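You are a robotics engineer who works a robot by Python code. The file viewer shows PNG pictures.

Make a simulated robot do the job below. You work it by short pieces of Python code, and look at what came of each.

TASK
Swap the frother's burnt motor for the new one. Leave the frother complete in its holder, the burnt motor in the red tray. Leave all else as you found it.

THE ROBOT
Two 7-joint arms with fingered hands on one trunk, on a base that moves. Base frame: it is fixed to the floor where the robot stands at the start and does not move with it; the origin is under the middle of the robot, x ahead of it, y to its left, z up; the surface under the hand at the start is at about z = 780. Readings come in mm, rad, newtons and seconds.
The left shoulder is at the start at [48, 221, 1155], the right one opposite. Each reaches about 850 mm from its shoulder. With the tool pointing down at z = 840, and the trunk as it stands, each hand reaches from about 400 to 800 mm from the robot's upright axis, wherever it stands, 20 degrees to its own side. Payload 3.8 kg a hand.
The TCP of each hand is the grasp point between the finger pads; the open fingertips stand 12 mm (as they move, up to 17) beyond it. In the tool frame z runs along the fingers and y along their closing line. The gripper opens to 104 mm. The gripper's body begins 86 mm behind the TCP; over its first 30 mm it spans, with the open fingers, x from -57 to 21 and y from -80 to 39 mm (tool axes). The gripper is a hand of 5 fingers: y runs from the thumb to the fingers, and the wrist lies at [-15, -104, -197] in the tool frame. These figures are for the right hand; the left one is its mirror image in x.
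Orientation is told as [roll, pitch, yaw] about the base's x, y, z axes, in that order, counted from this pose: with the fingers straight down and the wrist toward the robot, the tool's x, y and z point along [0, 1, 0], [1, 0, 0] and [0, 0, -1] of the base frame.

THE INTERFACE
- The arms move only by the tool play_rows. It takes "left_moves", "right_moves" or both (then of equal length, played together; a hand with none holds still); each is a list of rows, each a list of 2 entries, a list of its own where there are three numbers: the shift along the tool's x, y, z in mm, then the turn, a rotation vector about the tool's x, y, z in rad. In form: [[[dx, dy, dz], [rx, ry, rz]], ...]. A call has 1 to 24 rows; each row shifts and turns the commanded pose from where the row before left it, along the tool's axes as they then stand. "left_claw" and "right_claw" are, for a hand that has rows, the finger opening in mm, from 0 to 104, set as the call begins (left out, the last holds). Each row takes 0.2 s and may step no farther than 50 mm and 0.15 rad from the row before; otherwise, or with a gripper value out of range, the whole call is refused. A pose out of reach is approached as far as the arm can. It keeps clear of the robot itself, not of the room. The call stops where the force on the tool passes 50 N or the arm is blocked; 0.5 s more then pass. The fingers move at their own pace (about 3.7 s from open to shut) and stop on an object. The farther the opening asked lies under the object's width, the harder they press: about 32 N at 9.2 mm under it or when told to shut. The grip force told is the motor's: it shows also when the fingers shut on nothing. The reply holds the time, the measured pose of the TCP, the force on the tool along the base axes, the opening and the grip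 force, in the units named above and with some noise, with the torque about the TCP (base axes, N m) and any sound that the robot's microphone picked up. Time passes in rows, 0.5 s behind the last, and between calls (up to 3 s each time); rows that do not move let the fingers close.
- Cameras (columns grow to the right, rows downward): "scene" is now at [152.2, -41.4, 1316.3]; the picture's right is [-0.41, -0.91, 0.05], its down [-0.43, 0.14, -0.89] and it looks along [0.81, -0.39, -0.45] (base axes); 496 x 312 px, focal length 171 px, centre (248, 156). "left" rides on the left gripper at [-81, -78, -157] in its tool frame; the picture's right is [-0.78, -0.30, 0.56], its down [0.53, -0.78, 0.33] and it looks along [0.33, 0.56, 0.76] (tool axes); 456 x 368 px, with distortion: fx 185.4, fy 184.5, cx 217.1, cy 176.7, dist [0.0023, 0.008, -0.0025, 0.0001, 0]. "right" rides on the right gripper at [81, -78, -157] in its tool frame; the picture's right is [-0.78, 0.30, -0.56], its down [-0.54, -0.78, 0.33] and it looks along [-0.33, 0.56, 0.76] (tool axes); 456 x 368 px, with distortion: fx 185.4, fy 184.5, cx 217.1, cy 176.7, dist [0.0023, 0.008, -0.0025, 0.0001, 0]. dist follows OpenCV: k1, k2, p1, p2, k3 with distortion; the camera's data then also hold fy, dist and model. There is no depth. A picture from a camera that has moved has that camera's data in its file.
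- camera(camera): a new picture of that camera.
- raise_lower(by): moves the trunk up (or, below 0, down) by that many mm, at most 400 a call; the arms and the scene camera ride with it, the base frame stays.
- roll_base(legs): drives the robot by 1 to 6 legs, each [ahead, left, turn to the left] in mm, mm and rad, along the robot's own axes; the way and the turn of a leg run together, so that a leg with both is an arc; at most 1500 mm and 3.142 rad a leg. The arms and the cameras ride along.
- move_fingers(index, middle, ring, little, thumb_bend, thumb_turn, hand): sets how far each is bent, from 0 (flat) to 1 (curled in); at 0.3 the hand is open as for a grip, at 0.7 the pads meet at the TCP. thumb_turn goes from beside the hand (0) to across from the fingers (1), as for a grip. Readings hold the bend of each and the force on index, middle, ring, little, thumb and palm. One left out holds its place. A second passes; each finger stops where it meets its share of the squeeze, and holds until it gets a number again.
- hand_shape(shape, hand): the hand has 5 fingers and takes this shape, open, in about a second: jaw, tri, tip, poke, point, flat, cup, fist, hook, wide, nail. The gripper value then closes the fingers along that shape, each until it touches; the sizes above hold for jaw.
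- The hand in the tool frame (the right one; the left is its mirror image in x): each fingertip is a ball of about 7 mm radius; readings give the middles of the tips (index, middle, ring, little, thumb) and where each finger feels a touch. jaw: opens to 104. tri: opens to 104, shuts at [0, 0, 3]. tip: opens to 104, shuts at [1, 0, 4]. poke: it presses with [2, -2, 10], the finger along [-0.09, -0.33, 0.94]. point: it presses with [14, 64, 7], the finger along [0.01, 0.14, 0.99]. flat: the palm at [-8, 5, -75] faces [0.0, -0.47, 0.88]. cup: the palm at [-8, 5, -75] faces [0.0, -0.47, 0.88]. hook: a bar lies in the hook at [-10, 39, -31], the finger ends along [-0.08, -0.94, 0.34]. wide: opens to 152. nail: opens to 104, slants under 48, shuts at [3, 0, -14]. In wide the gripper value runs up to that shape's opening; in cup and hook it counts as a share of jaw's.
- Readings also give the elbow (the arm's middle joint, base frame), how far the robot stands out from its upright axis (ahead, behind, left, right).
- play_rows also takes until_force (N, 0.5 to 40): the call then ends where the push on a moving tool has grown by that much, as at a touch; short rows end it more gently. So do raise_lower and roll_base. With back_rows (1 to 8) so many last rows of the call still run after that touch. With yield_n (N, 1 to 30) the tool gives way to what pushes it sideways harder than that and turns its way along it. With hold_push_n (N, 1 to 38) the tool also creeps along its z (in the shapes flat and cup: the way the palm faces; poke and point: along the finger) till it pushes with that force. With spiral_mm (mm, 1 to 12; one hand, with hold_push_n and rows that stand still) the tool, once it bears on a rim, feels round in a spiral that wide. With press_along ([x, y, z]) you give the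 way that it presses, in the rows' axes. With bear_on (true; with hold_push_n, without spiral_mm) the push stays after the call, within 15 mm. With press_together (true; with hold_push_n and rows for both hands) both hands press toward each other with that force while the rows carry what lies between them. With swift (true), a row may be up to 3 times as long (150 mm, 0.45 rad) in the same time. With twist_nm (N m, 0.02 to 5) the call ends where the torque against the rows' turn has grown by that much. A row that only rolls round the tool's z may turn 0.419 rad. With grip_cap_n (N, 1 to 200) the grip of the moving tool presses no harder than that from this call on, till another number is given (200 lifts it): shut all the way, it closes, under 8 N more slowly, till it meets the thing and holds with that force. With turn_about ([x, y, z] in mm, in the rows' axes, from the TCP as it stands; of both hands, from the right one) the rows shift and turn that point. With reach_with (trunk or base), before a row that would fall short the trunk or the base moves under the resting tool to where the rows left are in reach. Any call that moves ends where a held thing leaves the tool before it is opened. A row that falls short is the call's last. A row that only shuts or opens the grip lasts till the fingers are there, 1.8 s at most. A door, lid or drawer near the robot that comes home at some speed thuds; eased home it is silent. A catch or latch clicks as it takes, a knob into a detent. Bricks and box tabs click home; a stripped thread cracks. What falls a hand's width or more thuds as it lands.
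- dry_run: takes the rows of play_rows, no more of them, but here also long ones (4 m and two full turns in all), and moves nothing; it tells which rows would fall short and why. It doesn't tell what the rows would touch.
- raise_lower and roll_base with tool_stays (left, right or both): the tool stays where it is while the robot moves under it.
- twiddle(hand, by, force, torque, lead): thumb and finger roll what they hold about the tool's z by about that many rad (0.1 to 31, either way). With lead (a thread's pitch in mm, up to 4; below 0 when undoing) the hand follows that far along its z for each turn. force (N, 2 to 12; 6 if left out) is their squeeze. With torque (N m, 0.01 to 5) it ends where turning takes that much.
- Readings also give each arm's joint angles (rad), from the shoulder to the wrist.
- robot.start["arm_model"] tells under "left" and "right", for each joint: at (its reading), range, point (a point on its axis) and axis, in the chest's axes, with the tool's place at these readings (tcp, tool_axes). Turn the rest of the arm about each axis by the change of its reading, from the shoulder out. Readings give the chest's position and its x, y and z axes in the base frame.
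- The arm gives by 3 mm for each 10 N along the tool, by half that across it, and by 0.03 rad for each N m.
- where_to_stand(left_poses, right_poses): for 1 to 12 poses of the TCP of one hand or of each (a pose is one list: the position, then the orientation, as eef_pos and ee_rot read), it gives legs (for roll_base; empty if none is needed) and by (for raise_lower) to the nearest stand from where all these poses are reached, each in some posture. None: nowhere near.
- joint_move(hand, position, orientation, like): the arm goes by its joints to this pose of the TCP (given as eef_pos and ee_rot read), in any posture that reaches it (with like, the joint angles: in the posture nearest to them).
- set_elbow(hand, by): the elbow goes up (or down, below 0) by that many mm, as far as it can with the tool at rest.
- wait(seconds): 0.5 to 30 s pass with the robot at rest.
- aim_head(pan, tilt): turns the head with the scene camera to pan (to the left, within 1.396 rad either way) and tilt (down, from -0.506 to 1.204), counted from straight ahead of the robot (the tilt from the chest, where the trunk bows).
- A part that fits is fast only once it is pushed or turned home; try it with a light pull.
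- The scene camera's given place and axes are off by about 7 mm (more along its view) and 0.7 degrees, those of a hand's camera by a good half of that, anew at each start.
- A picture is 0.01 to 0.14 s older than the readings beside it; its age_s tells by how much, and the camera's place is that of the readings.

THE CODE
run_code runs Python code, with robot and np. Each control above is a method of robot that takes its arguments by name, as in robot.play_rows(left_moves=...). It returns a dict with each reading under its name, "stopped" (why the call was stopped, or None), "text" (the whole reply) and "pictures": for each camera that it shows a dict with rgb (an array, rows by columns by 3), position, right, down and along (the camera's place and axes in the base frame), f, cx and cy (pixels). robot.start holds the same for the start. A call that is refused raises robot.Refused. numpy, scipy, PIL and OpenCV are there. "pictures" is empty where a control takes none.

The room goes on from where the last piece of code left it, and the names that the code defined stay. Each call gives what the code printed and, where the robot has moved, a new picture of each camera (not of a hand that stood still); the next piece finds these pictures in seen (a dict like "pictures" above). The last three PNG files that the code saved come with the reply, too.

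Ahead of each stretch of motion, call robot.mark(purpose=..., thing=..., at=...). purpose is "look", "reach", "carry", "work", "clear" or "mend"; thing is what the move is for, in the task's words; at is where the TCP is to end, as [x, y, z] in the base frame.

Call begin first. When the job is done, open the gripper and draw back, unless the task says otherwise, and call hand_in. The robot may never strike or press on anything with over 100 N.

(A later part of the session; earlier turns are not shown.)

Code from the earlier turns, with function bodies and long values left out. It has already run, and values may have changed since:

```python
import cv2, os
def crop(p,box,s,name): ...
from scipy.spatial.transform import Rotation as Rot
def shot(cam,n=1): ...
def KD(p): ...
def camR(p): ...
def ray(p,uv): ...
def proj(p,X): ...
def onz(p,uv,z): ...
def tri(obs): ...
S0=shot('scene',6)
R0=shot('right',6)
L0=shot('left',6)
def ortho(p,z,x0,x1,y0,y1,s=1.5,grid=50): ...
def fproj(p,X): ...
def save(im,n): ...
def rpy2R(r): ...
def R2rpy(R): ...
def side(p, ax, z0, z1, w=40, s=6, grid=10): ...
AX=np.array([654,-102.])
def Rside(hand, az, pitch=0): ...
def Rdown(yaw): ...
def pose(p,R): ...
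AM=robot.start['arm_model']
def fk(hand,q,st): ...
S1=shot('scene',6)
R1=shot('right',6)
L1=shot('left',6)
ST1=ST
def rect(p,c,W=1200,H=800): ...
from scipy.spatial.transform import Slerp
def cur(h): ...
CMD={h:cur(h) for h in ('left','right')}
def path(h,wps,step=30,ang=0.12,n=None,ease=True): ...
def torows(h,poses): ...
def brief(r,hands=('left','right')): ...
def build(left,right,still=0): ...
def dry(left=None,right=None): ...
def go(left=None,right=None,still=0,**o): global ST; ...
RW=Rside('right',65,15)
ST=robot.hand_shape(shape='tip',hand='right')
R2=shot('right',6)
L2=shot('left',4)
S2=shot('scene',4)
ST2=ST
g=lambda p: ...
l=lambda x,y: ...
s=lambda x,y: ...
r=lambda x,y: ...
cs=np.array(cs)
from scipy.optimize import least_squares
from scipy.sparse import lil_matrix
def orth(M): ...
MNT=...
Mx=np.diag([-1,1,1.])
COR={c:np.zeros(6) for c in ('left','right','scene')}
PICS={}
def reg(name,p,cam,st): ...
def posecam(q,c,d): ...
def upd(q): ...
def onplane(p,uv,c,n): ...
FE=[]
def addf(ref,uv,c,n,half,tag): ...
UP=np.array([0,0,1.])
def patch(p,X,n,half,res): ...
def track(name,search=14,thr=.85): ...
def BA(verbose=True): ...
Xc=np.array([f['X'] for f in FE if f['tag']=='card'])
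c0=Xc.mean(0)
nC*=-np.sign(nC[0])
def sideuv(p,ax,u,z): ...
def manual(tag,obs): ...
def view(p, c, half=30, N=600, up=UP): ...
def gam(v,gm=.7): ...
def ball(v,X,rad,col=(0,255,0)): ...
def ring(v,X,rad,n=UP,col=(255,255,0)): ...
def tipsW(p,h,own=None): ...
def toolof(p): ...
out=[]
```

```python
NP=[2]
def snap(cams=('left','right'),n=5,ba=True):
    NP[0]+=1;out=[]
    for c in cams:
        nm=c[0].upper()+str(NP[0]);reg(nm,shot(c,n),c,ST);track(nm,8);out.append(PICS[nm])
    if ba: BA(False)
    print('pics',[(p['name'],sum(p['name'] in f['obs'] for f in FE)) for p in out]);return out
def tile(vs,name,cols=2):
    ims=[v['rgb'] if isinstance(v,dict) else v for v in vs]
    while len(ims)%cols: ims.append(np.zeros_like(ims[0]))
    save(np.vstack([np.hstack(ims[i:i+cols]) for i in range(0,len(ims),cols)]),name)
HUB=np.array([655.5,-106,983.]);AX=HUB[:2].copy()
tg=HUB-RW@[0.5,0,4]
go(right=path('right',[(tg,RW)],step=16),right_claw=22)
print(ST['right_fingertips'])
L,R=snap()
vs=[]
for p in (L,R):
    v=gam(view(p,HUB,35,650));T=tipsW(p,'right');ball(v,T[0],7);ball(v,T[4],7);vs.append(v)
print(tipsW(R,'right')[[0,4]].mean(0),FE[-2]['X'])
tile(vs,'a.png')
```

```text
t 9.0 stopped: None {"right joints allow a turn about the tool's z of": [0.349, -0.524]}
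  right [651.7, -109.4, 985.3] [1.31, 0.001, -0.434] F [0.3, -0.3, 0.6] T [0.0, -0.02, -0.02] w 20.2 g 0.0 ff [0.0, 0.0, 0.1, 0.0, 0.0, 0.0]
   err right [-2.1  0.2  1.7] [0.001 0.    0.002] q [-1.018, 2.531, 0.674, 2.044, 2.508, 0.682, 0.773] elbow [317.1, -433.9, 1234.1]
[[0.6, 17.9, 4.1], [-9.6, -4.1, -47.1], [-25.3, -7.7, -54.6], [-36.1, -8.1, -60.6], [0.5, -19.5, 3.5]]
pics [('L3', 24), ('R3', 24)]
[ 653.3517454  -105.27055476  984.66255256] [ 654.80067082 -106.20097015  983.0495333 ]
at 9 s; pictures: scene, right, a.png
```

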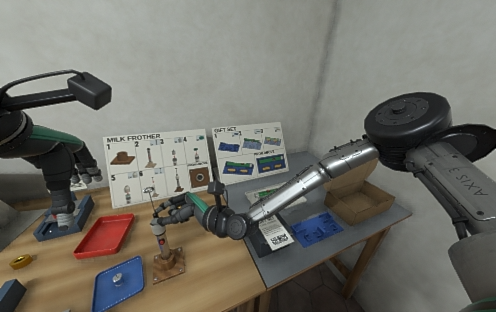

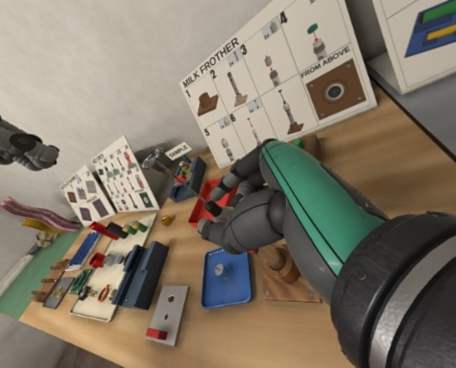

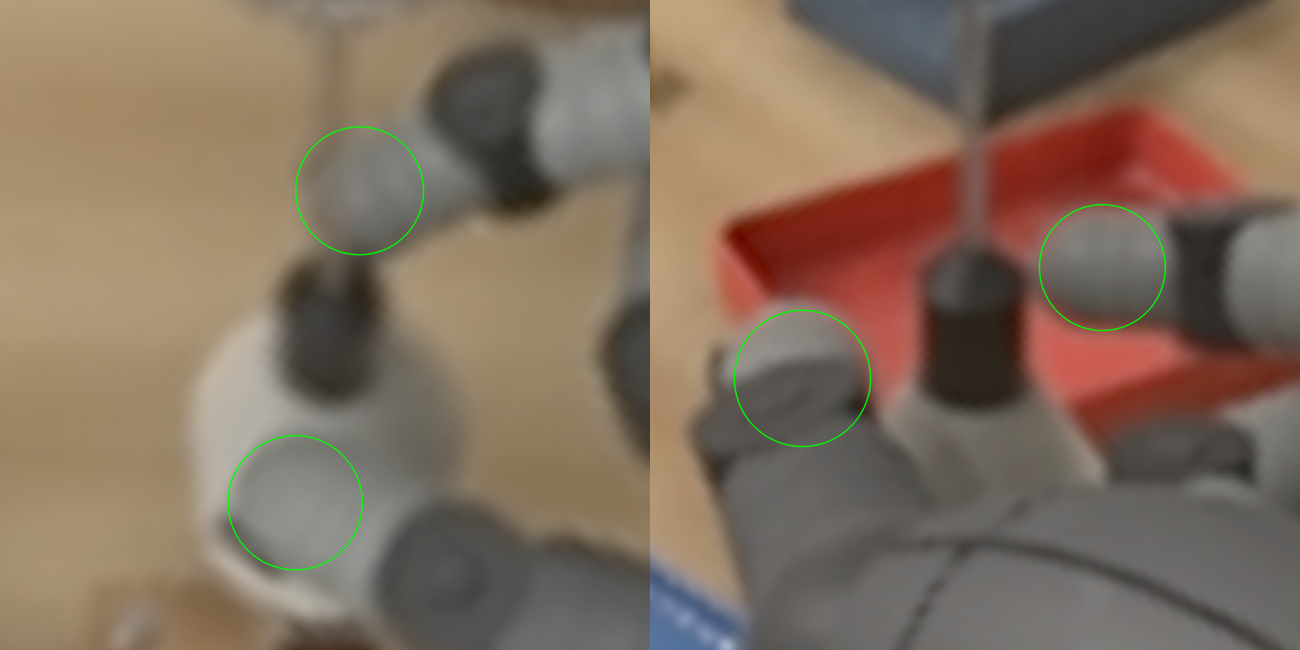

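```python
tg=CMD['right'][0]+[1.2,-0.7,-2.6]
dry(right=[(tg,RW),(tg+[0,0,20],RW),(tg+[0,0,40],RW)])
go(right=path('right',[(tg,RW)],n=2))
L,R=snap()
vs=[]
for p in (L,R):
    v=gam(view(p,HUB,35,650));T=tipsW(p,'right');ball(v,T[0],7);ball(v,T[4],7);ball(v,T[[0,4]].mean(0),.5);vs.append(v)
print(tipsW(R,'right')[[0,4]].mean(0),FE[-2]['X'])
tile(vs,'a.png')
```

```text
every row is in reach
right fingertips at the last pose, as now bent (base frame): [[673.0, -114.0, 1021.0], [631.0, -152.0, 1025.0], [623.0, -161.0, 1012.0], [618.0, -169.0, 1003.0], [639.0, -100.0, 1021.0]]
t 10.3 stopped: None {"right joints allow a turn about the tool's z of": [0.349, -0.524]}
  right [654.8, -111.5, 982.2] [1.31, 0.001, -0.434] F [-0.6, -0.4, -0.1] T [0.02, 0.01, -0.03] w 21.6 g 0.1 ff [0.1, 0.0, 0.0, 0.0, 0.0, 0.0]
   err right [-0.2 -1.2  1.2] [0.001 0.    0.002] q [-1.028, 2.532, 0.675, 2.033, 2.498, 0.682, 0.778] elbow [316.6, -431.7, 1232.6]
pics [('L4', 24), ('R4', 25)]
[ 654.53089133 -106.29695858  981.94613533] [ 655.00383589 -106.11362515  982.89814062]
at 10 s; pictures: scene, a.png
```

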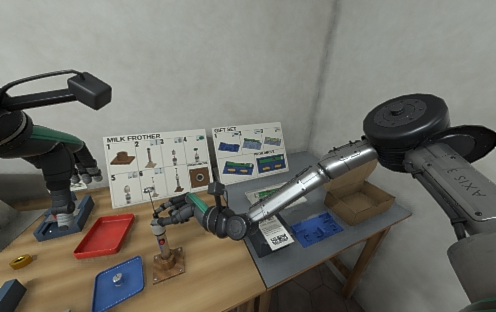

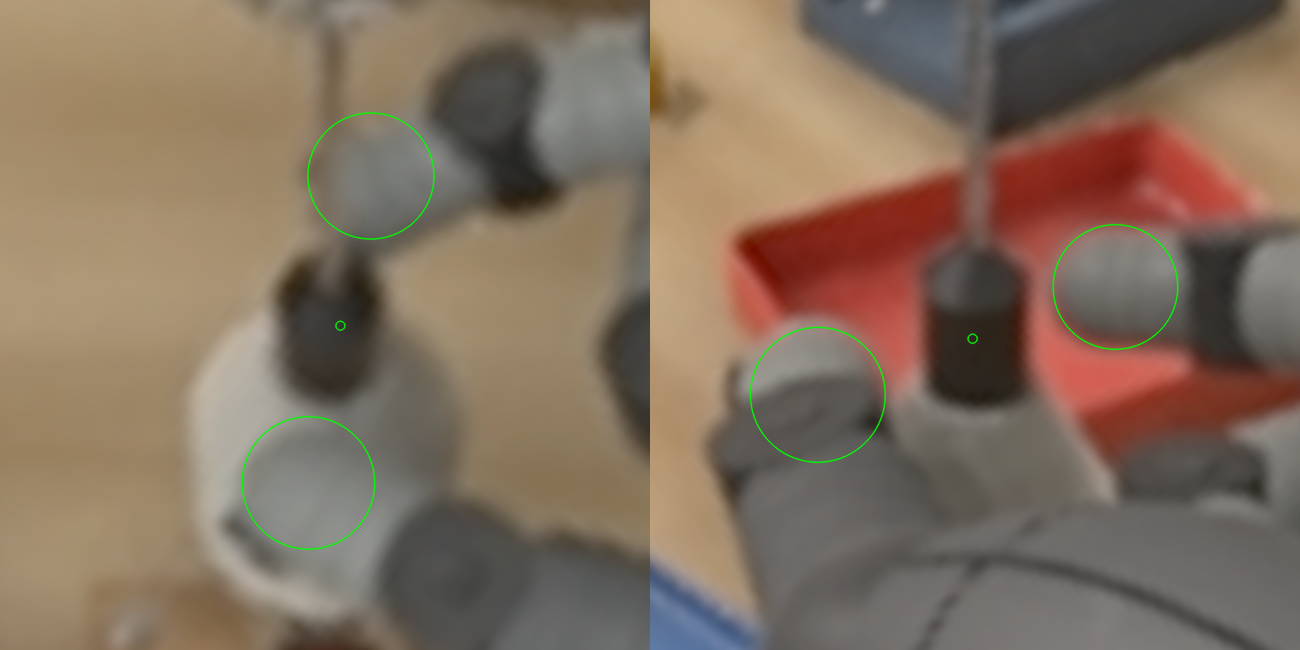

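```python
tg=CMD['right'][0]+[0.6,1.1,0]
go(right=path('right',[(tg,RW)],n=1),still=5,right_claw=0,grip_cap_n=20)
print(ST['right_fingertips'])
L,R=snap();WG=dict(cmd=CMD['right'],R=R,L=L)
vs=[]
for p in (L,R):
    v=gam(view(p,HUB,35,650));T=tipsW(p,'right');ball(v,T[0],7);ball(v,T[4],7);ball(v,T[[0,4]].mean(0),.5);vs.append(v)
tile(vs,'a.png')
```

```text
t 12.0 stopped: None {'left_mean force': [-0.03, -0.14, -0.19], 'right_mean force': [-0.09, 0.11, 0.29], 'right_touch': [[0.9, 8.2, 3.3], None, None, None, [0.0, -4.5, 3.7]], "right joints allow a turn about the tool's z of": [0.349, -0.524]}
  right [655.6, -109.5, 979.9] [1.307, 0.003, -0.436] F [0.0, 0.2, 0.1] T [-0.02, 0.05, 0.01] w 8.4 g 19.9 ff [18.3, 0.1, 0.0, 0.0, 18.4, 0.1]
   err right [-0.  -0.3 -1.1] [-0.001  0.004  0.   ] q [-1.03, 2.536, 0.677, 2.03, 2.499, 0.682, 0.778] elbow [319.1, -432.5, 1235.9]
[[0.2, 12.8, 4.0], [-7.7, -2.7, -53.9], [-24.7, -7.0, -61.8], [-36.4, -6.9, -67.9], [0.8, -9.5, 2.2]]
pics [('L5', 25), ('R5', 25)]
at 12 s; pictures: scene, right, a.png
```

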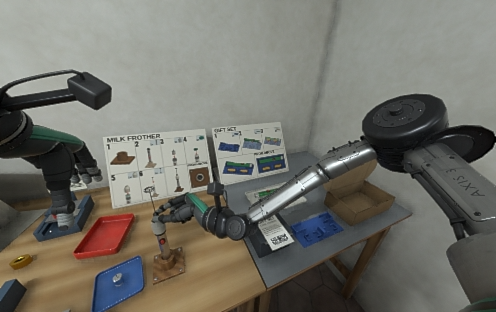

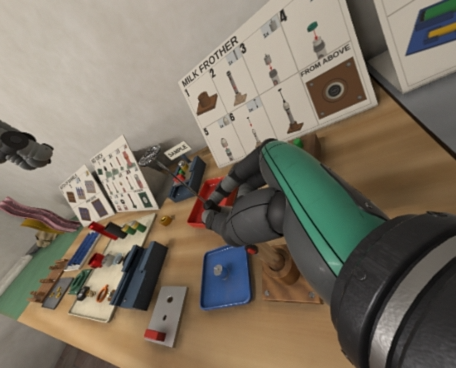

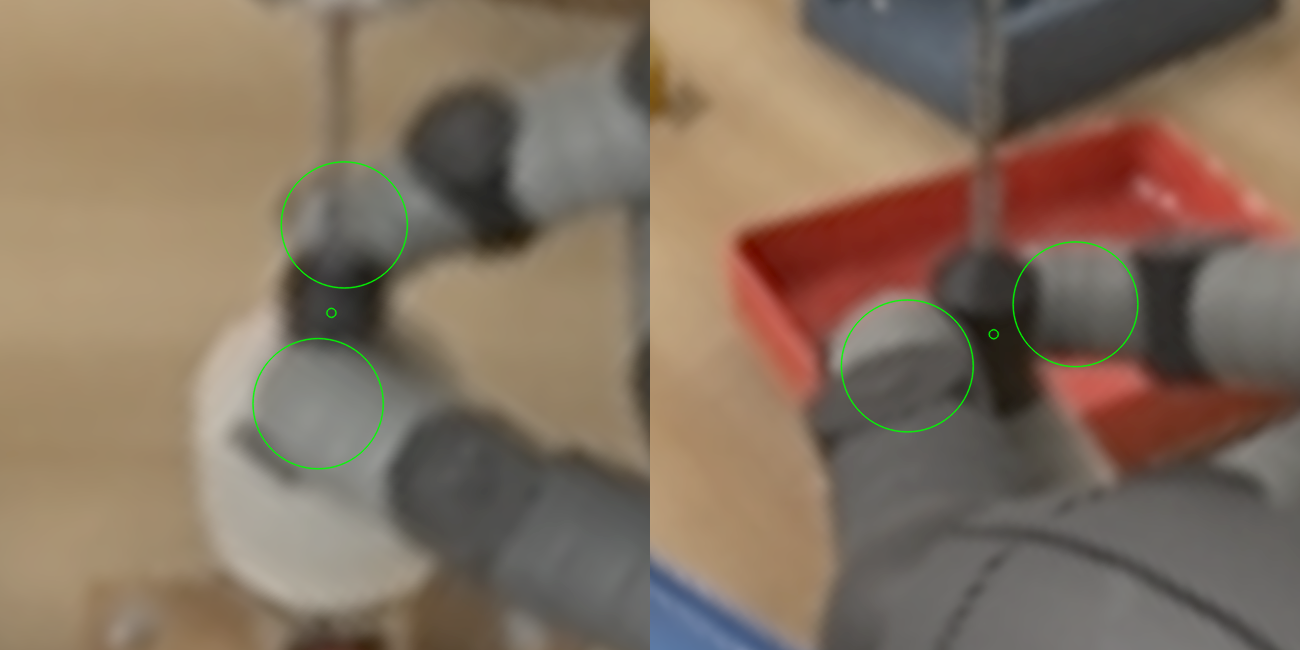

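```python
robot.mark(purpose='work',thing="frother's whisk",at=[float(v) for v in tg+[0,0,3]])
go(right=path('right',[(tg+[0,0,3],RW)],n=2),still=2)
L,R,S=snap(('left','right','scene'))
save(np.hstack([side(p,AX,800,1080,30,4) for p in (PICS['S2'],S,PICS['R5'],R)]),'c.png')
```

```text
t 13.0 stopped: None {'left_mean force': [-0.31, -0.1, 0.1], 'right_mean force': [-0.04, 0.25, -1.25], 'right_touch': [[1.3, 8.1, 4.2], None, None, None, [-0.2, -3.1, 2.7]], "right joints allow a turn about the tool's z of": [0.349, -0.524]}
  right [655.0, -108.4, 984.4] [1.308, 0.001, -0.434] F [-0.5, 0.3, -2.0] T [0.03, -0.01, 0.01] w 8.4 g 20.3 ff [18.4, 0.1, 0.0, 0.0, 18.5, 0.0]
   err right [-0.6  0.8  0.4] [-0.     0.001  0.002] q [-1.023, 2.539, 0.679, 2.033, 2.51, 0.681, 0.775] elbow [317.6, -432.2, 1235.9]
pics [('L6', 25), ('R6', 24), ('S6', 22)]
at 13 s; pictures: scene, c.png
```

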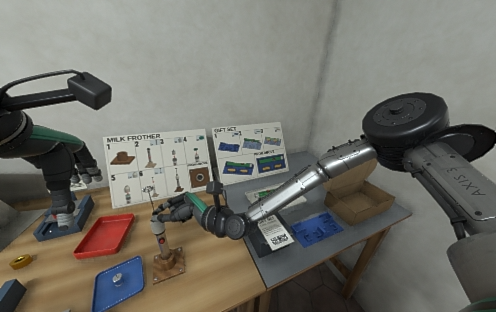

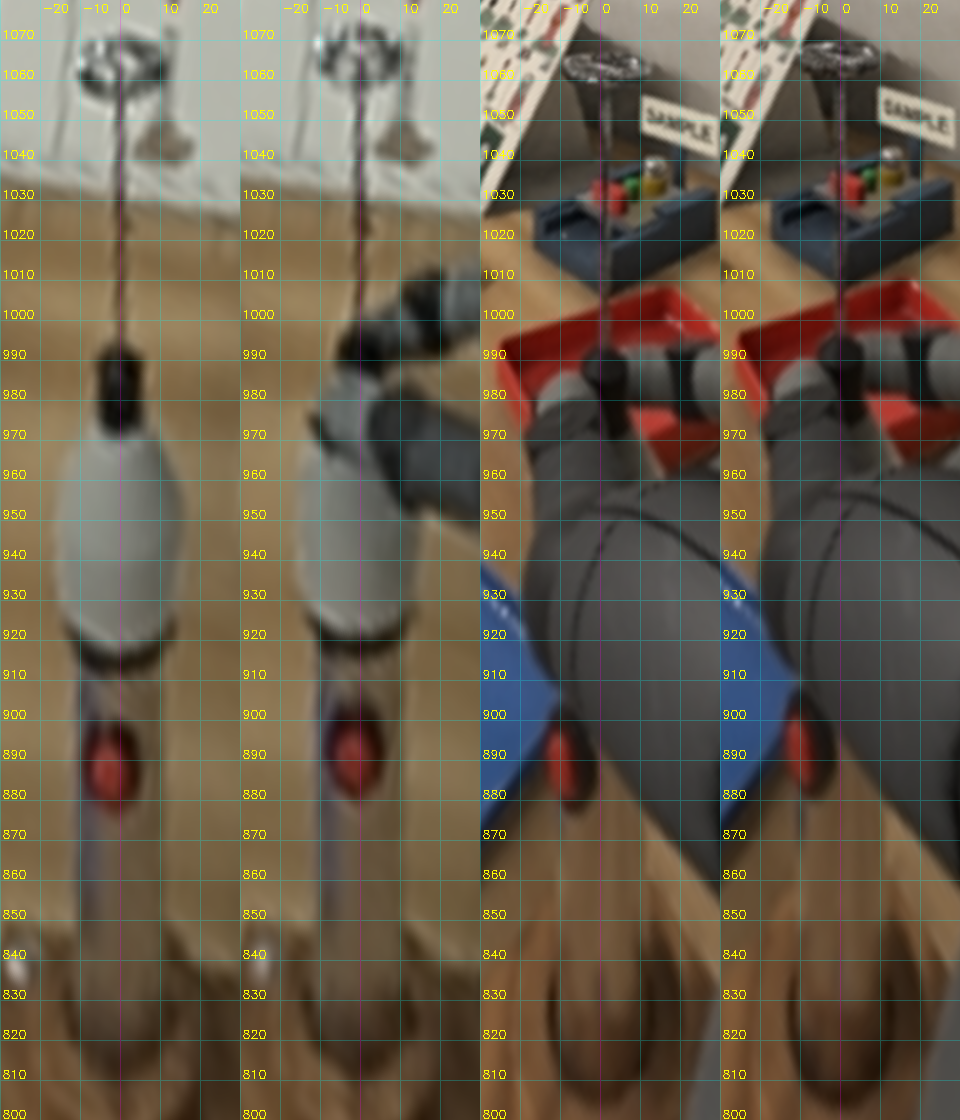

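```python
RB=Rside('left',-65,15)
GB=np.array([656,-106,868.])
preB=GB-55*RB[:,2]
pl=path('left',[(preB,RB)],step=28)
pr=path('right',[(tg,RW)],n=3)
dry(left=pl+[(GB-4*RB[:,2],RB)],right=pr)
```

```text
every row is in reach
left fingertips at the last pose, as now bent (base frame): [[709.0, -80.0, 875.0], [708.0, -77.0, 858.0], [705.0, -69.0, 843.0], [693.0, -50.0, 833.0], [601.0, -127.0, 869.0]]
right fingertips at the last pose, as now bent (base frame): [[668.0, -111.0, 981.0], [628.0, -162.0, 989.0], [621.0, -170.0, 974.0], [618.0, -177.0, 964.0], [648.0, -104.0, 981.0]]
at 13 s; pictures: scene
```

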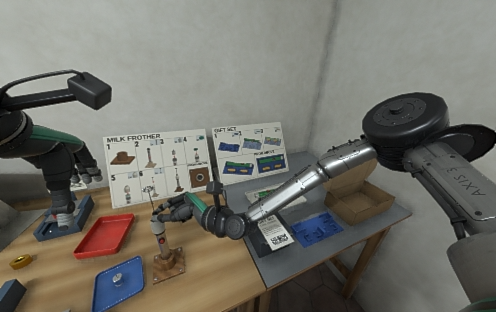

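```python
robot.mark(purpose='reach',thing="frother's handle",at=[float(v) for v in GB])
ST=robot.hand_shape(shape='tri',hand='left');print(ST['left_fingertips'])
go(left=pl,right=pr,left_claw=46)
print(ST['left_fingertips'],ST['chest position'])
L,R,S=snap(('left','right','scene'));BA()
save(np.hstack([side(p,AX,800,1080,45,4) for p in (L,S,R)]),'c.png')
```

```text
[[-8.7, 58.3, 3.1], [8.8, 59.9, 4.2], [25.1, -7.1, -52.3], [36.7, -9.4, -57.3], [0.4, -59.4, 1.6]]
t 17.4 stopped: None {'right_touch': [[1.1, 8.1, 3.8], None, None, None, [0.9, -4.2, 3.6]], "left joints allow a turn about the tool's z of": [0.349, -2.443], "right joints allow a turn about the tool's z of": [0.349, -0.524]}
  left [633.1, -54.9, 883.2] [-1.309, -0.001, 0.437] F [0.5, 0.3, -0.5] T [0.0, -0.01, 0.02] w 46.0 g 0.1 ff [0.0, 0.0, 0.0, 0.0, 0.0, 0.0]
  right [655.8, -107.9, 982.3] [1.308, 0.003, -0.435] F [-0.7, -0.2, -0.9] T [-0.04, 0.01, 0.01] w 8.3 g 20.4 ff [17.8, 0.0, 0.1, 0.0, 17.7, 0.0]
   err left [-0.4  3.   1. ] [ 0.    -0.001  0.001] q [0.028, 0.614, -0.579, 2.164, -0.602, -0.649, 2.477] elbow [277.1, 351.4, 906.5]
   err right [0.2 1.3 1.3] [0.    0.003 0.001] q [-1.031, 2.541, 0.679, 2.026, 2.503, 0.682, 0.778] elbow [320.4, -433.6, 1233.8]
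[[-8.5, 29.9, 3.8], [8.5, 29.1, 2.9], [25.0, -7.1, -55.1], [37.2, -7.6, -61.9], [-1.0, -30.9, 2.9]] [144.2, -2.7, 1162.0]
pics [('L7', 15), ('R7', 22), ('S7', 21)]
left [ 3.2 -2.7  1.8  4.7  3.4 -5.5] sd [0.9 1.1 1.2 1.2 1.8 1.6]
right [ 0.8  2.9  0.  -2.6  4.5 -3.2] sd [0.8 0.9 1.4 1.1 1.4 1.7]
scene [-1.8  0.8  1.8  0.3 -4.5 14.4] sd [1.1 1.3 1.4 1.6 1.3 2. ]
{'L3': (24, 0.02), 'R3': (24, 0.04), 'L4': (24, 0.03), 'R4': (25, 0.03), 'L5': (25, 0.03), 'R5': (25, 0.03), 'L6': (25, 0.03), 'R6': (24, 0.03), 'S6': (22, 0.04), 'L7': (15, 0.02), 'R7': (22, 0.02), 'S7': (21, 0.04)}
at 17 s; pictures: scene, left, c.png
```

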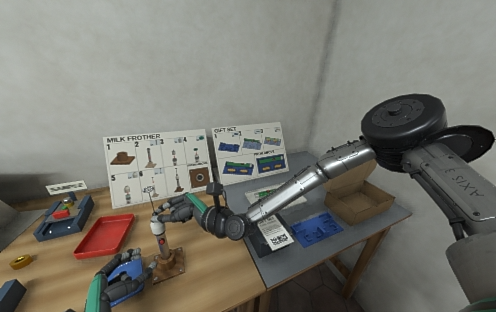

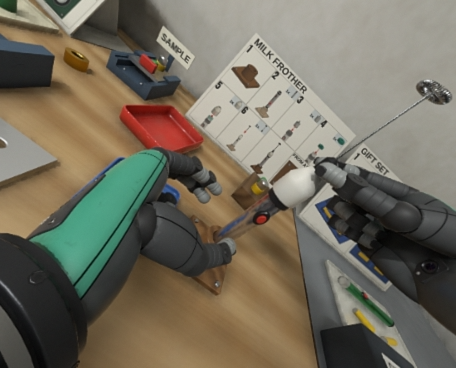

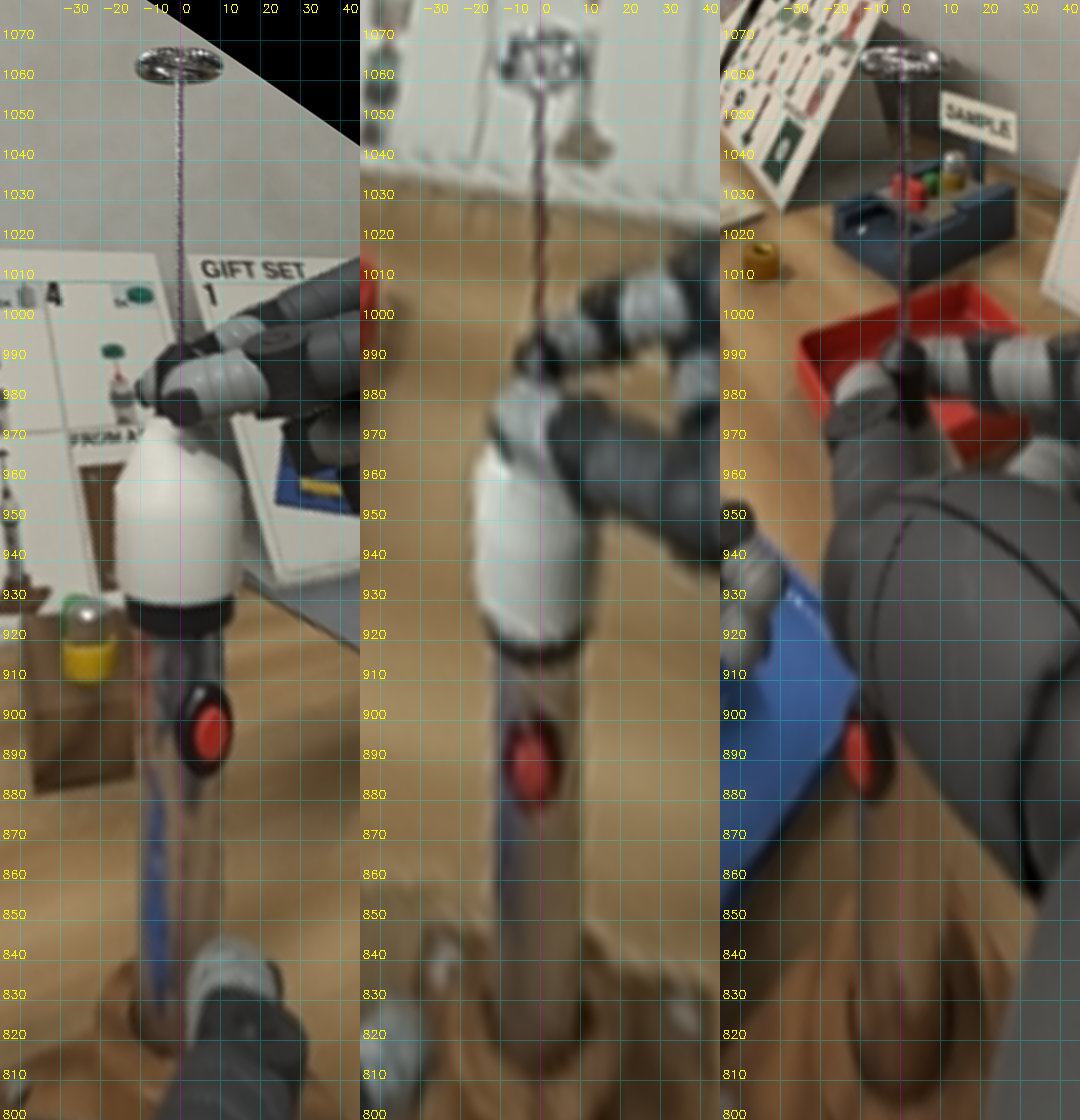

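```python
print(toolof(L)[0]-CMD['left'][0],toolof(R)[0]-CMD['right'][0])
RB=Rside('left',-65,10)
tB=GB+[0.3,-1,-0.5]-RB@[0,-0.5,3]
tg=tg+[0,0,-1]
go(left=path('left',[(tB,RB)],step=13),right=path('right',[(tg,RW)],n=2),left_claw=32)
L,R=snap()
vs=[]
for p in (L,R):
    v=gam(view(p,GB,45,650));T=tipsW(p,'left');[ball(v,T[i],7) for i in (0,1,4)];vs.append(v)
T=tipsW(L,'left');print((T[0]+T[1]+2*T[4])/4,T[[0,1,4]])
tile(vs,'a.png')
```

```text
[0.79891407 1.63462108 1.85289681] [0.22787759 1.51062461 1.52280448]
t 19.0 stopped: None {'right_touch': [[0.3, 7.8, 3.9], None, None, None, [0.4, -3.7, 3.4]], "left joints allow a turn about the tool's z of": [0.175, -2.618], "right joints allow a turn about the tool's z of": [0.349, -0.524]}
  left [655.8, -102.2, 868.4] [-1.397, 0.0, 0.44] F [0.3, -0.3, 0.6] T [-0.03, -0.03, 0.03] w 30.6 g 0.0 ff [0.0, 0.0, 0.0, 0.0, 0.0, 0.0]
  right [655.4, -109.3, 980.8] [1.308, 0.003, -0.435] F [1.0, -0.3, -0.4] T [0.02, 0.01, -0.01] w 8.3 g 20.1 ff [17.8, 0.0, 0.0, 0.0, 17.8, 0.0]
   err left [0.3 1.9 0.4] [-0.001 -0.     0.004] q [0.101, 0.41, -0.609, 1.958, -0.778, -0.534, 2.566] elbow [278.6, 295.4, 879.2]
   err right [-0.2 -0.1  0.8] [0.    0.003 0.001] q [-1.035, 2.539, 0.679, 2.026, 2.498, 0.684, 0.78] elbow [320.6, -431.0, 1235.2]
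pics [('L8', 15), ('R8', 24)]
[ 657.06050693 -105.81474593  868.46729442] [[ 679.13643739  -98.25955176  877.17148653]
 [ 678.08848077  -94.11899363  859.63274184]
 [ 635.50855478 -115.44021916  868.53247466]]
at 19 s; pictures: scene, left, a.png
```

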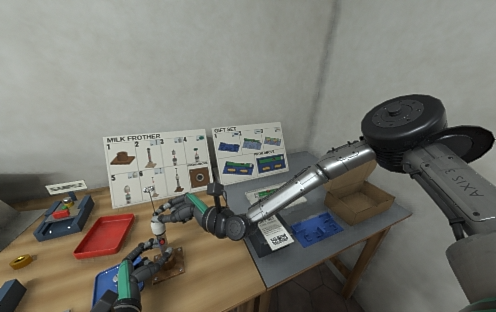

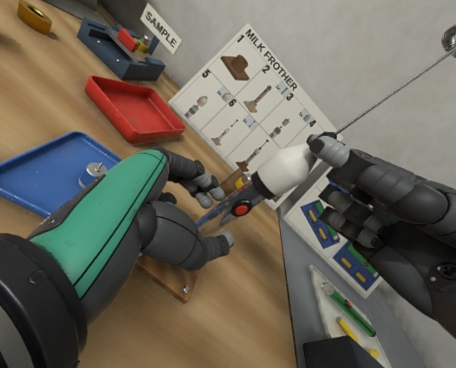

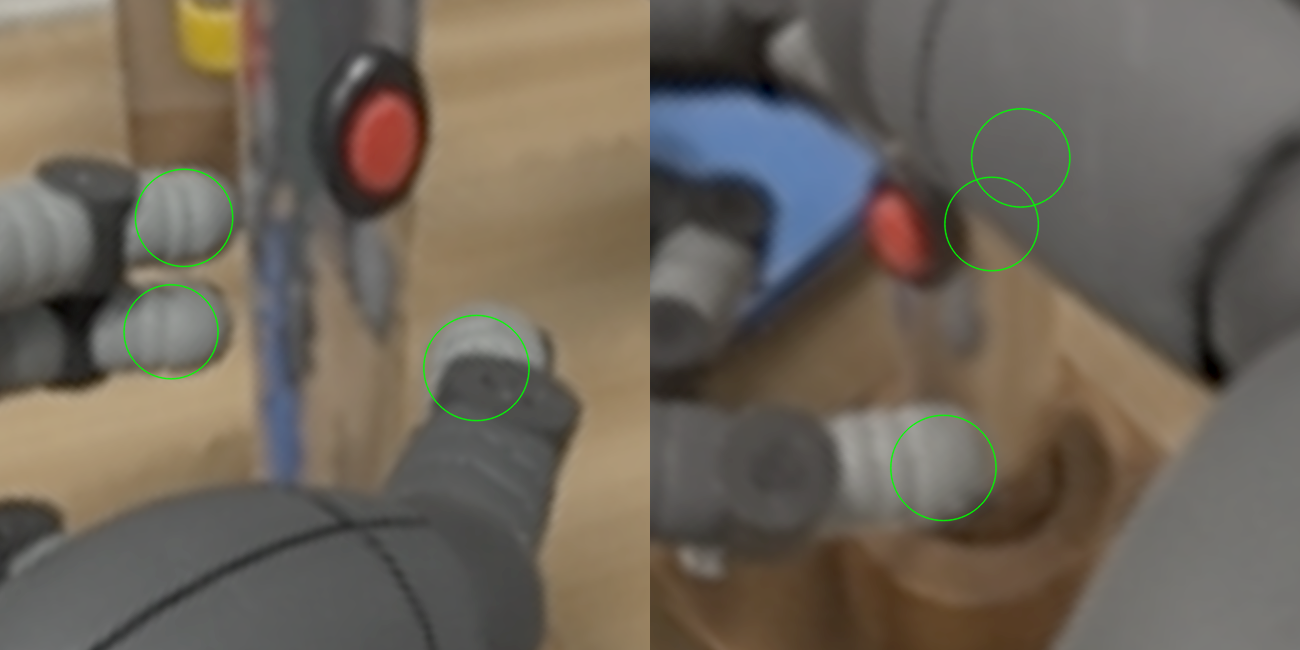

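```python
tB=tB+[-0.3,-1.5,0]
go(left=path('left',[(tB,RB)],n=1),still=5,left_claw=0,grip_cap_n=30)
print(ST['left_fingertips'])
L,R=snap();WG=dict(cmd=CMD['right'],R=R,L=L)
save(np.hstack([side(p,AX,850,1075,45,5) for p in (L,R)]),'c.png')
```

```text
t 21.3 stopped: None {'left_mean force': [0.29, -0.15, 0.06], 'left_touch': [[-10.7, 11.5, 3.5], [9.4, 12.1, 4.9], None, None, [-0.9, -10.9, 2.9]], 'right_mean force': [-0.36, -0.21, 0.75], 'right_touch': [[1.1, 7.5, 3.2], None, None, None, [0.7, -4.2, 2.9]], "left joints allow a turn about the tool's z of": [0.175, -2.618]}
  left [654.9, -104.6, 867.8] [-1.395, 0.003, 0.439] F [1.9, -0.1, -0.9] T [0.0, 0.08, -0.01] w 15.0 g 30.0 ff [15.4, 13.1, 0.1, 0.0, 28.4, 0.0]
   err left [-0.3  1.  -0.2] [-0.     0.003  0.003] q [0.106, 0.408, -0.613, 1.955, -0.77, -0.539, 2.56] elbow [281.5, 294.1, 881.6]
[[-11.2, 14.5, 4.3], [9.4, 16.6, 3.9], [24.4, -4.9, -65.0], [37.7, -6.3, -70.0], [-0.1, -14.9, 2.4]]
pics [('L9', 15), ('R9', 24)]
at 21 s; pictures: scene, left, c.png
```

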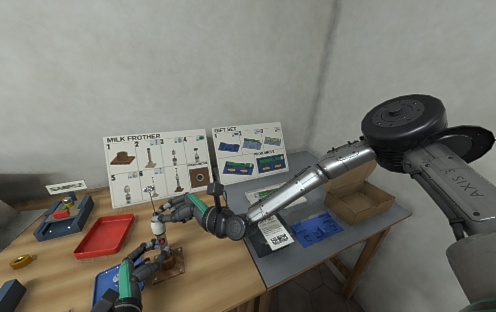

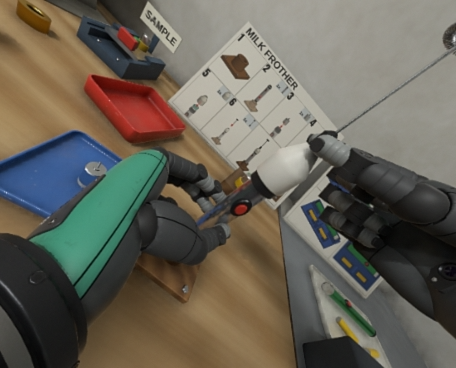

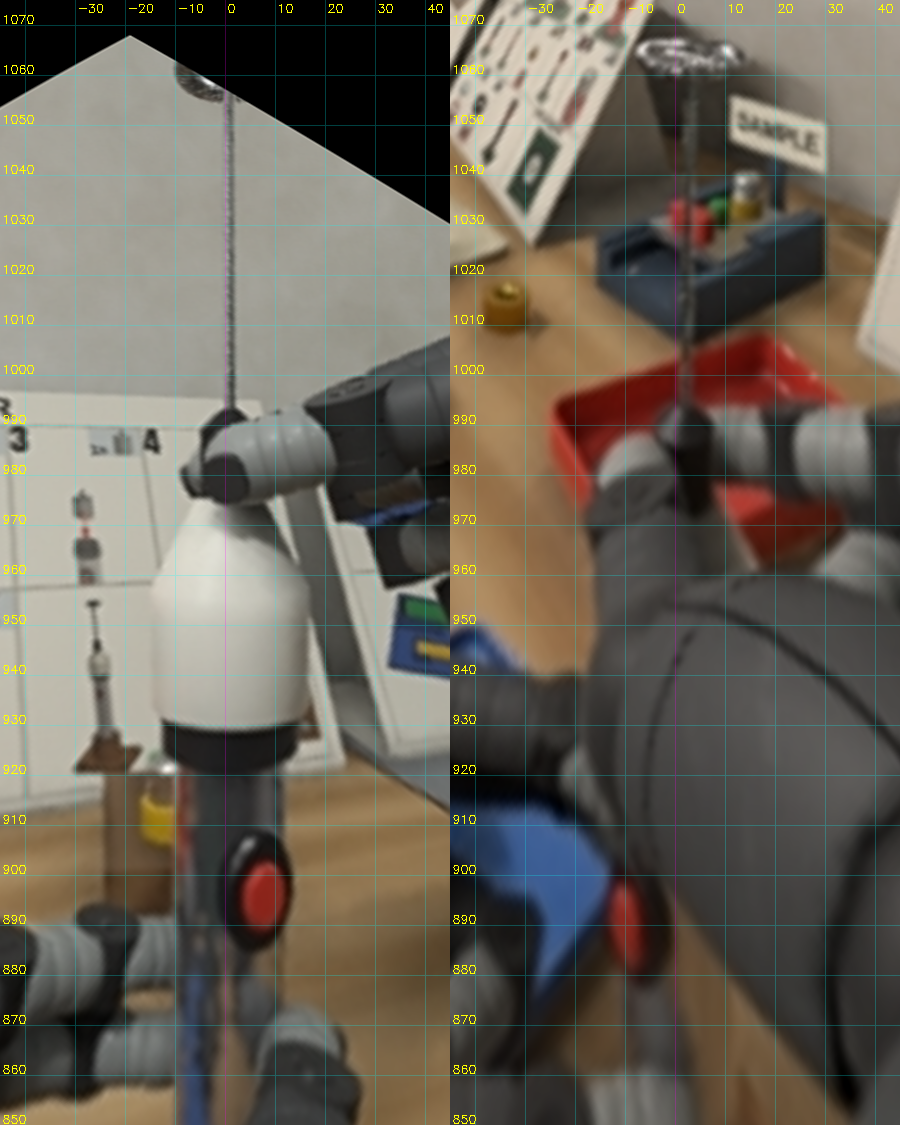

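```python
robot.mark(purpose='work',thing="frother's whisk",at=[float(v) for v in tg+[0,0,15]])
go(right=path('right',[(tg+[0,0,15],RW)],n=9,ease=False),still=2,until_force=18)
brief(ST,['left'])
L,R=snap()
save(np.hstack([side(p,AX,870,1095,45,5) for p in (L,R)]),'c.png')
```

```text
t 24.0 stopped: None {'left_mean force': [0.22, 0.09, -0.33], 'left_touch': [[-9.3, 11.0, 4.7], [9.0, 12.5, 4.0], None, None, [0.0, -11.5, 2.7]], 'right_mean force': [-0.26, -0.11, -1.23], 'right_touch': [[0.7, 8.1, 3.6], None, None, None, [-0.1, -4.1, 3.4]], "right joints allow a turn about the tool's z of": [0.175, -0.698], 'heard': 'pop'}
  right [656.3, -109.5, 995.4] [1.309, 0.002, -0.437] F [-0.3, 0.1, 0.7] T [0.01, 0.0, -0.01] w 8.3 g 20.2 ff [18.6, 0.1, 0.1, 0.1, 18.6, 0.0]
   err right [ 0.7 -0.3  0.4] [ 0.001  0.002 -0.001] q [-0.991, 2.532, 0.681, 2.044, 2.531, 0.665, 0.773] elbow [315.2, -432.5, 1243.8]
t 24.0 stopped: None {'left_mean force': [0.22, 0.09, -0.33], 'left_touch': [[-9.3, 11.0, 4.7], [9.0, 12.5, 4.0], None, None, [0.0, -11.5, 2.7]], 'right_mean force': [-0.26, -0.11, -1.23], 'right_touch': [[0.7, 8.1, 3.6], None, None, None, [-0.1, -4.1, 3.4]], "right joints allow a turn about the tool's z of": [0.175, -0.698], 'heard': 'pop'}
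  left [655.0, -103.8, 869.0] [-1.397, 0.0, 0.437] F [0.0, 0.9, -1.8] T [0.0, -0.05, 0.0] w 14.1 g 29.8 ff [15.7, 12.7, 0.0, 0.0, 28.8, 0.0]
pics [('L10', 15), ('R10', 24)]
at 24 s; pictures: scene, right, c.png
```

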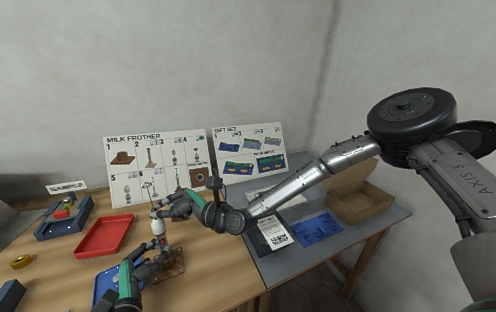

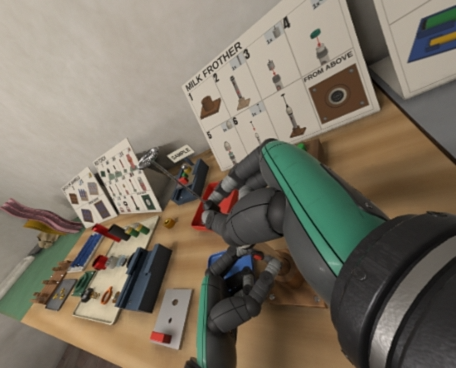

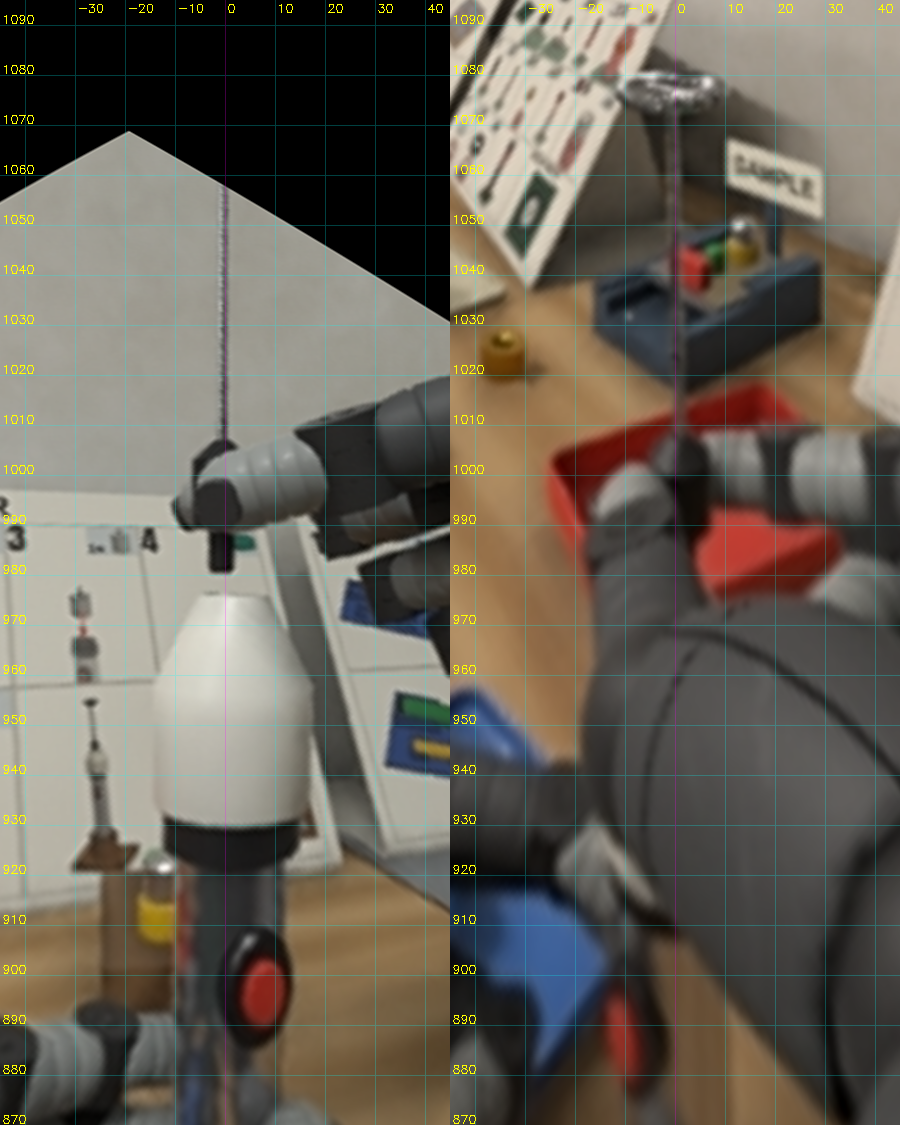

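```python
RL=Rside('right',95,101)
def mid(A,B,f): return Slerp([0,1],Rot.from_matrix([A,B]))(f).as_matrix()
WP=np.array([615,-270,812.])
pr=path('right',[([640,-170,1000],mid(RW,RL,.3)),([618,-262,880],mid(RW,RL,.88)),(WP,RL)],step=26,ang=.11)
print(len(pr));dry(right=pr+[(WP-[0,0,25],RL)])
```

```text
19
right hand would fall short: row 9, 10, 11, 12, 13, 14, 15, 16, 17, 18, 19, 20 (row 9: joint 2, 5 at its end (1 is at the shoulder); short by 16.0 mm and 0.105 rad; another posture of the arm reaches the last pose; with reach_with the robot looks for a place from which the rows are in reach)
right fingertips at the last pose, as now bent (base frame): [[626.0, -269.0, 783.0], [612.0, -267.0, 847.0], [612.0, -282.0, 856.0], [612.0, -293.0, 863.0], [606.0, -271.0, 785.0]]
at 24 s; pictures: scene
```

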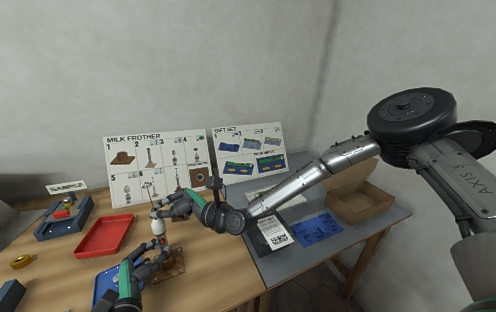

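```python
def ik(h,p,R,q0,ez=None,w0=.5):
    rg=np.array(AM[h]['range'])
    def f(q):
        a,B,pts=fk(h,q,ST);e=np.r_[a-p,300*Rot.from_matrix(B@R.T).as_rotvec(),w0*(q-q0)]
        return e if ez is None else np.r_[e,.05*(pts[3][2]-ez)]
    s=least_squares(f,np.clip(q0,rg[:,0]+1e-3,rg[:,1]-1e-3),bounds=(rg[:,0],rg[:,1]));return s.x,np.linalg.norm(s.fun[:6])
q0=np.array(ST['right_joint angles'])
for nm,(p,Rr) in dict(now=CMD['right'],lay=(WP,RL),captop=(np.array([656,-106,945.]),Rdown(0))).items():
    q=q0.copy() if nm=='now' else np.array(ST1['right_joint angles']);print(nm)
    for ez in (1230,1170,1110,1050,990,940):
        q,e=ik('right',p,Rr,q,ez);print(' ',q.round(2),round(e,1),fk('right',q,ST)[2][3].round())
```

```text
now
  [-1.04  2.49  0.74  2.05  2.55  0.64  0.7 ] 0.0 [ 310. -443. 1230.]
  [-1.15  2.41  0.86  2.05  2.59  0.58  0.55] 0.0 [ 300. -458. 1204.]
  [-1.15  2.41  0.86  2.05  2.59  0.58  0.55] 0.1 [ 300. -458. 1204.]
  [-1.15  2.41  0.86  2.05  2.59  0.58  0.55] 0.1 [ 300. -458. 1204.]
  [-1.15  2.41  0.86  2.05  2.59  0.58  0.55] 0.1 [ 300. -458. 1204.]
  [-1.15  2.41  0.86  2.05  2.59  0.58  0.55] 0.1 [ 300. -458. 1204.]
lay
  [-1.08  2.57  0.69  1.89  0.73 -0.71  1.43] 0.0 [ 328. -428. 1224.]
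  [-1.15  2.5   0.78  1.89  0.73 -0.76  1.35] 0.0 [ 321. -440. 1206.]
  [-1.15  2.5   0.78  1.89  0.73 -0.76  1.35] 0.1 [ 321. -440. 1206.]
  [-1.15  2.5   0.78  1.89  0.73 -0.76  1.35] 0.1 [ 321. -440. 1206.]
  [-1.15  2.5   0.78  1.89  0.73 -0.76  1.35] 0.1 [ 321. -440. 1206.]
  [-1.15  2.5   0.78  1.89  0.73 -0.76  1.35] 0.1 [ 321. -440. 1206.]
captop
  [-1.15  2.57  1.23  1.93  1.09 -0.98  1.3 ] 42.2 [ 335. -422. 1221.]
  [-1.15  2.57  1.23  1.93  1.09 -0.98  1.3 ] 42.2 [ 335. -422. 1221.]
  [-1.15  2.57  1.23  1.93  1.09 -0.98  1.3 ] 42.2 [ 335. -422. 1221.]
  [-1.15  2.57  1.23  1.93  1.09 -0.98  1.3 ] 42.2 [ 335. -422. 1221.]
  [-1.15  2.57  1.23  1.93  1.09 -0.98  1.3 ] 42.2 [ 335. -422. 1221.]
  [-1.15  2.57  1.23  1.93  1.09 -0.98  1.3 ] 42.2 [ 335. -422. 1221.]
at 24 s; pictures: none, as the robot has not moved
```

```python
rng=np.random.default_rng(0)
def allik(h,p,R,ez,n=25):
    rg=np.array(AM[h]['range']);sol=[]
    for i in range(n):
        q,e=ik(h,p,R,rng.uniform(rg[:,0],rg[:,1]),ez,w0=.01)
        if e<1 and abs(fk(h,q,ST)[2][3][2]-ez)<15 and not any(np.abs(q-s).max()<.1 for s in sol): sol.append(q)
    return sol
for nm,(p,Rr) in dict(now=CMD['right'],lay=(WP,RL),captop=(np.array([656,-106,945.]),Rdown(0))).items():
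    print(nm)
    for ez in (1230,1120,1020):
        for q in allik('right',p,Rr,ez,14):
            el=fk('right',q,ST)[2][3]
            if el[1]<-300: print(' ',q.round(2),el.round())
```

```text
now
  [ 2.1   0.65 -2.4   2.05  2.55  0.64  0.7 ] [ 310. -443. 1230.]
  [-1.04  2.49  0.74  2.05 -0.6  -0.64 -2.44] [ 310. -443. 1230.]
  [ 1.56  0.89 -1.79  2.05  2.86  0.46 -0.01] [ 270. -480. 1120.]
  [ 0.95  0.84 -1.13  2.05  0.21 -0.45  2.3 ] [ 235. -462. 1020.]
  [ 0.88  0.81 -1.04  2.05 -2.86  0.46 -0.96] [ 230. -456. 1006.]
lay
  [ 2.08  0.55 -2.48  1.89  0.73 -0.69  1.47] [ 331. -423. 1230.]
  [-1.08  2.57  0.69  1.89  0.73 -0.71  1.43] [ 328. -428. 1224.]
  [ 2.08  0.55 -2.48  1.89 -2.41  0.7  -1.67] [ 331. -423. 1230.]
  [ 1.57  0.82 -1.85  1.89  0.67 -0.97  1.03] [ 285. -470. 1120.]
  [ 1.57  0.82 -1.85  1.89 -2.48  0.97 -2.12] [ 285. -470. 1120.]
  [ 0.99  0.8  -1.18  1.89  0.52 -1.18  0.69] [ 247. -456. 1020.]
  [ 0.99  0.8  -1.18  1.89 -2.62  1.18 -2.45] [ 247. -456. 1020.]
captop
  [ 2.01  0.39 -1.94  1.77  1.15 -1.02  1.31] [ 366. -379. 1230.]
  [ 2.01  0.39 -1.94  1.77 -1.99  1.02 -1.83] [ 366. -379. 1230.]
  [ 1.56  0.44 -1.45  1.77 -2.26  1.34 -2.04] [ 366. -392. 1120.]
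  [ 1.56  0.44 -1.45  1.77  0.88 -1.34  1.1 ] [ 366. -392. 1120.]
  [ 1.15  0.31 -1.01  1.77  0.57 -1.58  0.83] [ 353. -353. 1020.]
  [ 1.15  0.31 -1.01  1.77 -2.57  1.58 -2.31] [ 353. -353. 1020.]
at 24 s; pictures: none, as the robot has not moved
```

```python
A=(np.array([625,-190,1010.]),mid(RW,RL,.25))
qa,e=ik('right',*A,q0);print(qa.round(2),e)
B=(np.array([615,-270,860.]),RL)
for like,ez in (([1.57,.82,-1.85,1.89,.67,-.97,1.03],1120),([.99,.8,-1.18,1.89,.52,-1.18,.69],1020)):
    qb,e=ik('right',*B,np.array(like),ez);print(qb.round(2),e)
    for u in np.linspace(0,1,11):
        p,Rr,pts=fk('right',qa+(qb-qa)*u,ST);print(round(u,1),p.round(),'ring',(p+Rr@[78,0,-18]).round(),'cam',(p+Rr@[81,-78,-157]).round(),'elbow',pts[3].round(),'wrist',pts[5].round())
```

```text
[-0.58  2.43  0.4   2.12  2.46  0.3   0.67] 0.000924346396498126
[ 1.54  0.87 -1.68  1.95  0.75 -1.08  0.91] 0.00045330199499917553
0.0 [ 625. -190. 1010.] ring [ 629. -158. 1083.] cam [ 515. -237. 1162.] elbow [ 245. -445. 1312.] wrist [ 466. -315. 1106.]
0.1 [ 616. -287. 1023.] ring [ 622. -248. 1092.] cam [ 501. -308. 1177.] elbow [ 185. -468. 1313.] wrist [ 446. -387. 1129.]
0.2 [ 591. -363. 1021.] ring [ 602. -320. 1087.] cam [ 479. -366. 1178.] elbow [ 132. -486. 1294.] wrist [ 417. -443. 1136.]
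0.3 [ 564. -410. 1000.] ring [ 579. -366. 1065.] cam [ 458. -403. 1162.] elbow [  92. -499. 1260.] wrist [ 392. -479. 1125.]
0.4 [ 543. -426.  966.] ring [ 563. -382. 1030.] cam [ 448. -418. 1134.] elbow [  71. -508. 1217.] wrist [ 379. -494. 1101.]
0.5 [ 536. -415.  926.] ring [ 558. -369.  988.] cam [ 452. -409. 1100.] elbow [  70. -514. 1171.] wrist [ 384. -488. 1073.]
0.6 [ 540. -383.  890.] ring [ 562. -333.  949.] cam [ 467. -377. 1069.] elbow [  90. -517. 1130.] wrist [ 405. -462. 1050.]
0.7 [ 552. -342.  863.] ring [ 570. -284.  915.] cam [ 487. -327. 1045.] elbow [ 126. -515. 1101.] wrist [ 436. -421. 1037.]
0.8 [ 568. -304.  848.] ring [ 579. -236.  889.] cam [ 506. -269. 1027.] elbow [ 174. -508. 1089.] wrist [ 467. -369. 1037.]
0.9 [ 589. -278.  845.] ring [ 591. -202.  871.] cam [ 519. -212. 1013.] elbow [ 225. -496. 1095.] wrist [ 493. -311. 1045.]
1.0 [ 615. -270.  860.] ring [ 608. -190.  863.] cam [ 528. -168.  999.] elbow [ 273. -478. 1120.] wrist [ 509. -256. 1056.]
[ 0.98  0.79 -1.04  1.95  0.58 -1.3   0.61] 0.0003247029825412178
0.0 [ 625. -190. 1010.] ring [ 629. -158. 1083.] cam [ 515. -237. 1162.] elbow [ 245. -445. 1312.] wrist [ 466. -315. 1106.]
0.1 [ 614. -267. 1016.] ring [ 618. -227. 1085.] cam [ 501. -293. 1171.] elbow [ 192. -470. 1306.] wrist [ 451. -376. 1125.]
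0.2 [ 592. -332. 1009.] ring [ 599. -285. 1073.] cam [ 482. -340. 1168.] elbow [ 145. -490. 1285.] wrist [ 429. -425. 1131.]
0.3 [ 567. -379.  987.] ring [ 577. -327. 1048.] cam [ 464. -372. 1151.] elbow [ 108. -504. 1251.] wrist [ 408. -460. 1123.]
0.4 [ 546. -405.  955.] ring [ 559. -350. 1011.] cam [ 452. -388. 1123.] elbow [  85. -512. 1208.] wrist [ 396. -478. 1104.]
0.5 [ 533. -412.  917.] ring [ 549. -353.  969.] cam [ 450. -387. 1090.] elbow [  78. -516. 1161.] wrist [ 395. -478. 1080.]
0.6 [ 532. -400.  881.] ring [ 547. -337.  928.] cam [ 458. -367. 1056.] elbow [  87. -514. 1115.] wrist [ 407. -462. 1056.]
0.7 [ 542. -375.  853.] ring [ 554. -307.  893.] cam [ 473. -332. 1028.] elbow [ 113. -508. 1074.] wrist [ 431. -430. 1040.]
0.8 [ 561. -343.  838.] ring [ 567. -269.  869.] cam [ 493. -284. 1009.] elbow [ 151. -496. 1042.] wrist [ 460. -383. 1034.]
0.9 [ 586. -307.  840.] ring [ 586. -229.  858.] cam [ 512. -228. 1000.] elbow [ 198. -478. 1024.] wrist [ 488. -324. 1040.]
1.0 [ 615. -270.  860.] ring [ 608. -190.  863.] cam [ 528. -168.  999.] elbow [ 249. -455. 1020.] wrist [ 509. -256. 1056.]
at 24 s; pictures: none, as the robot has not moved
```

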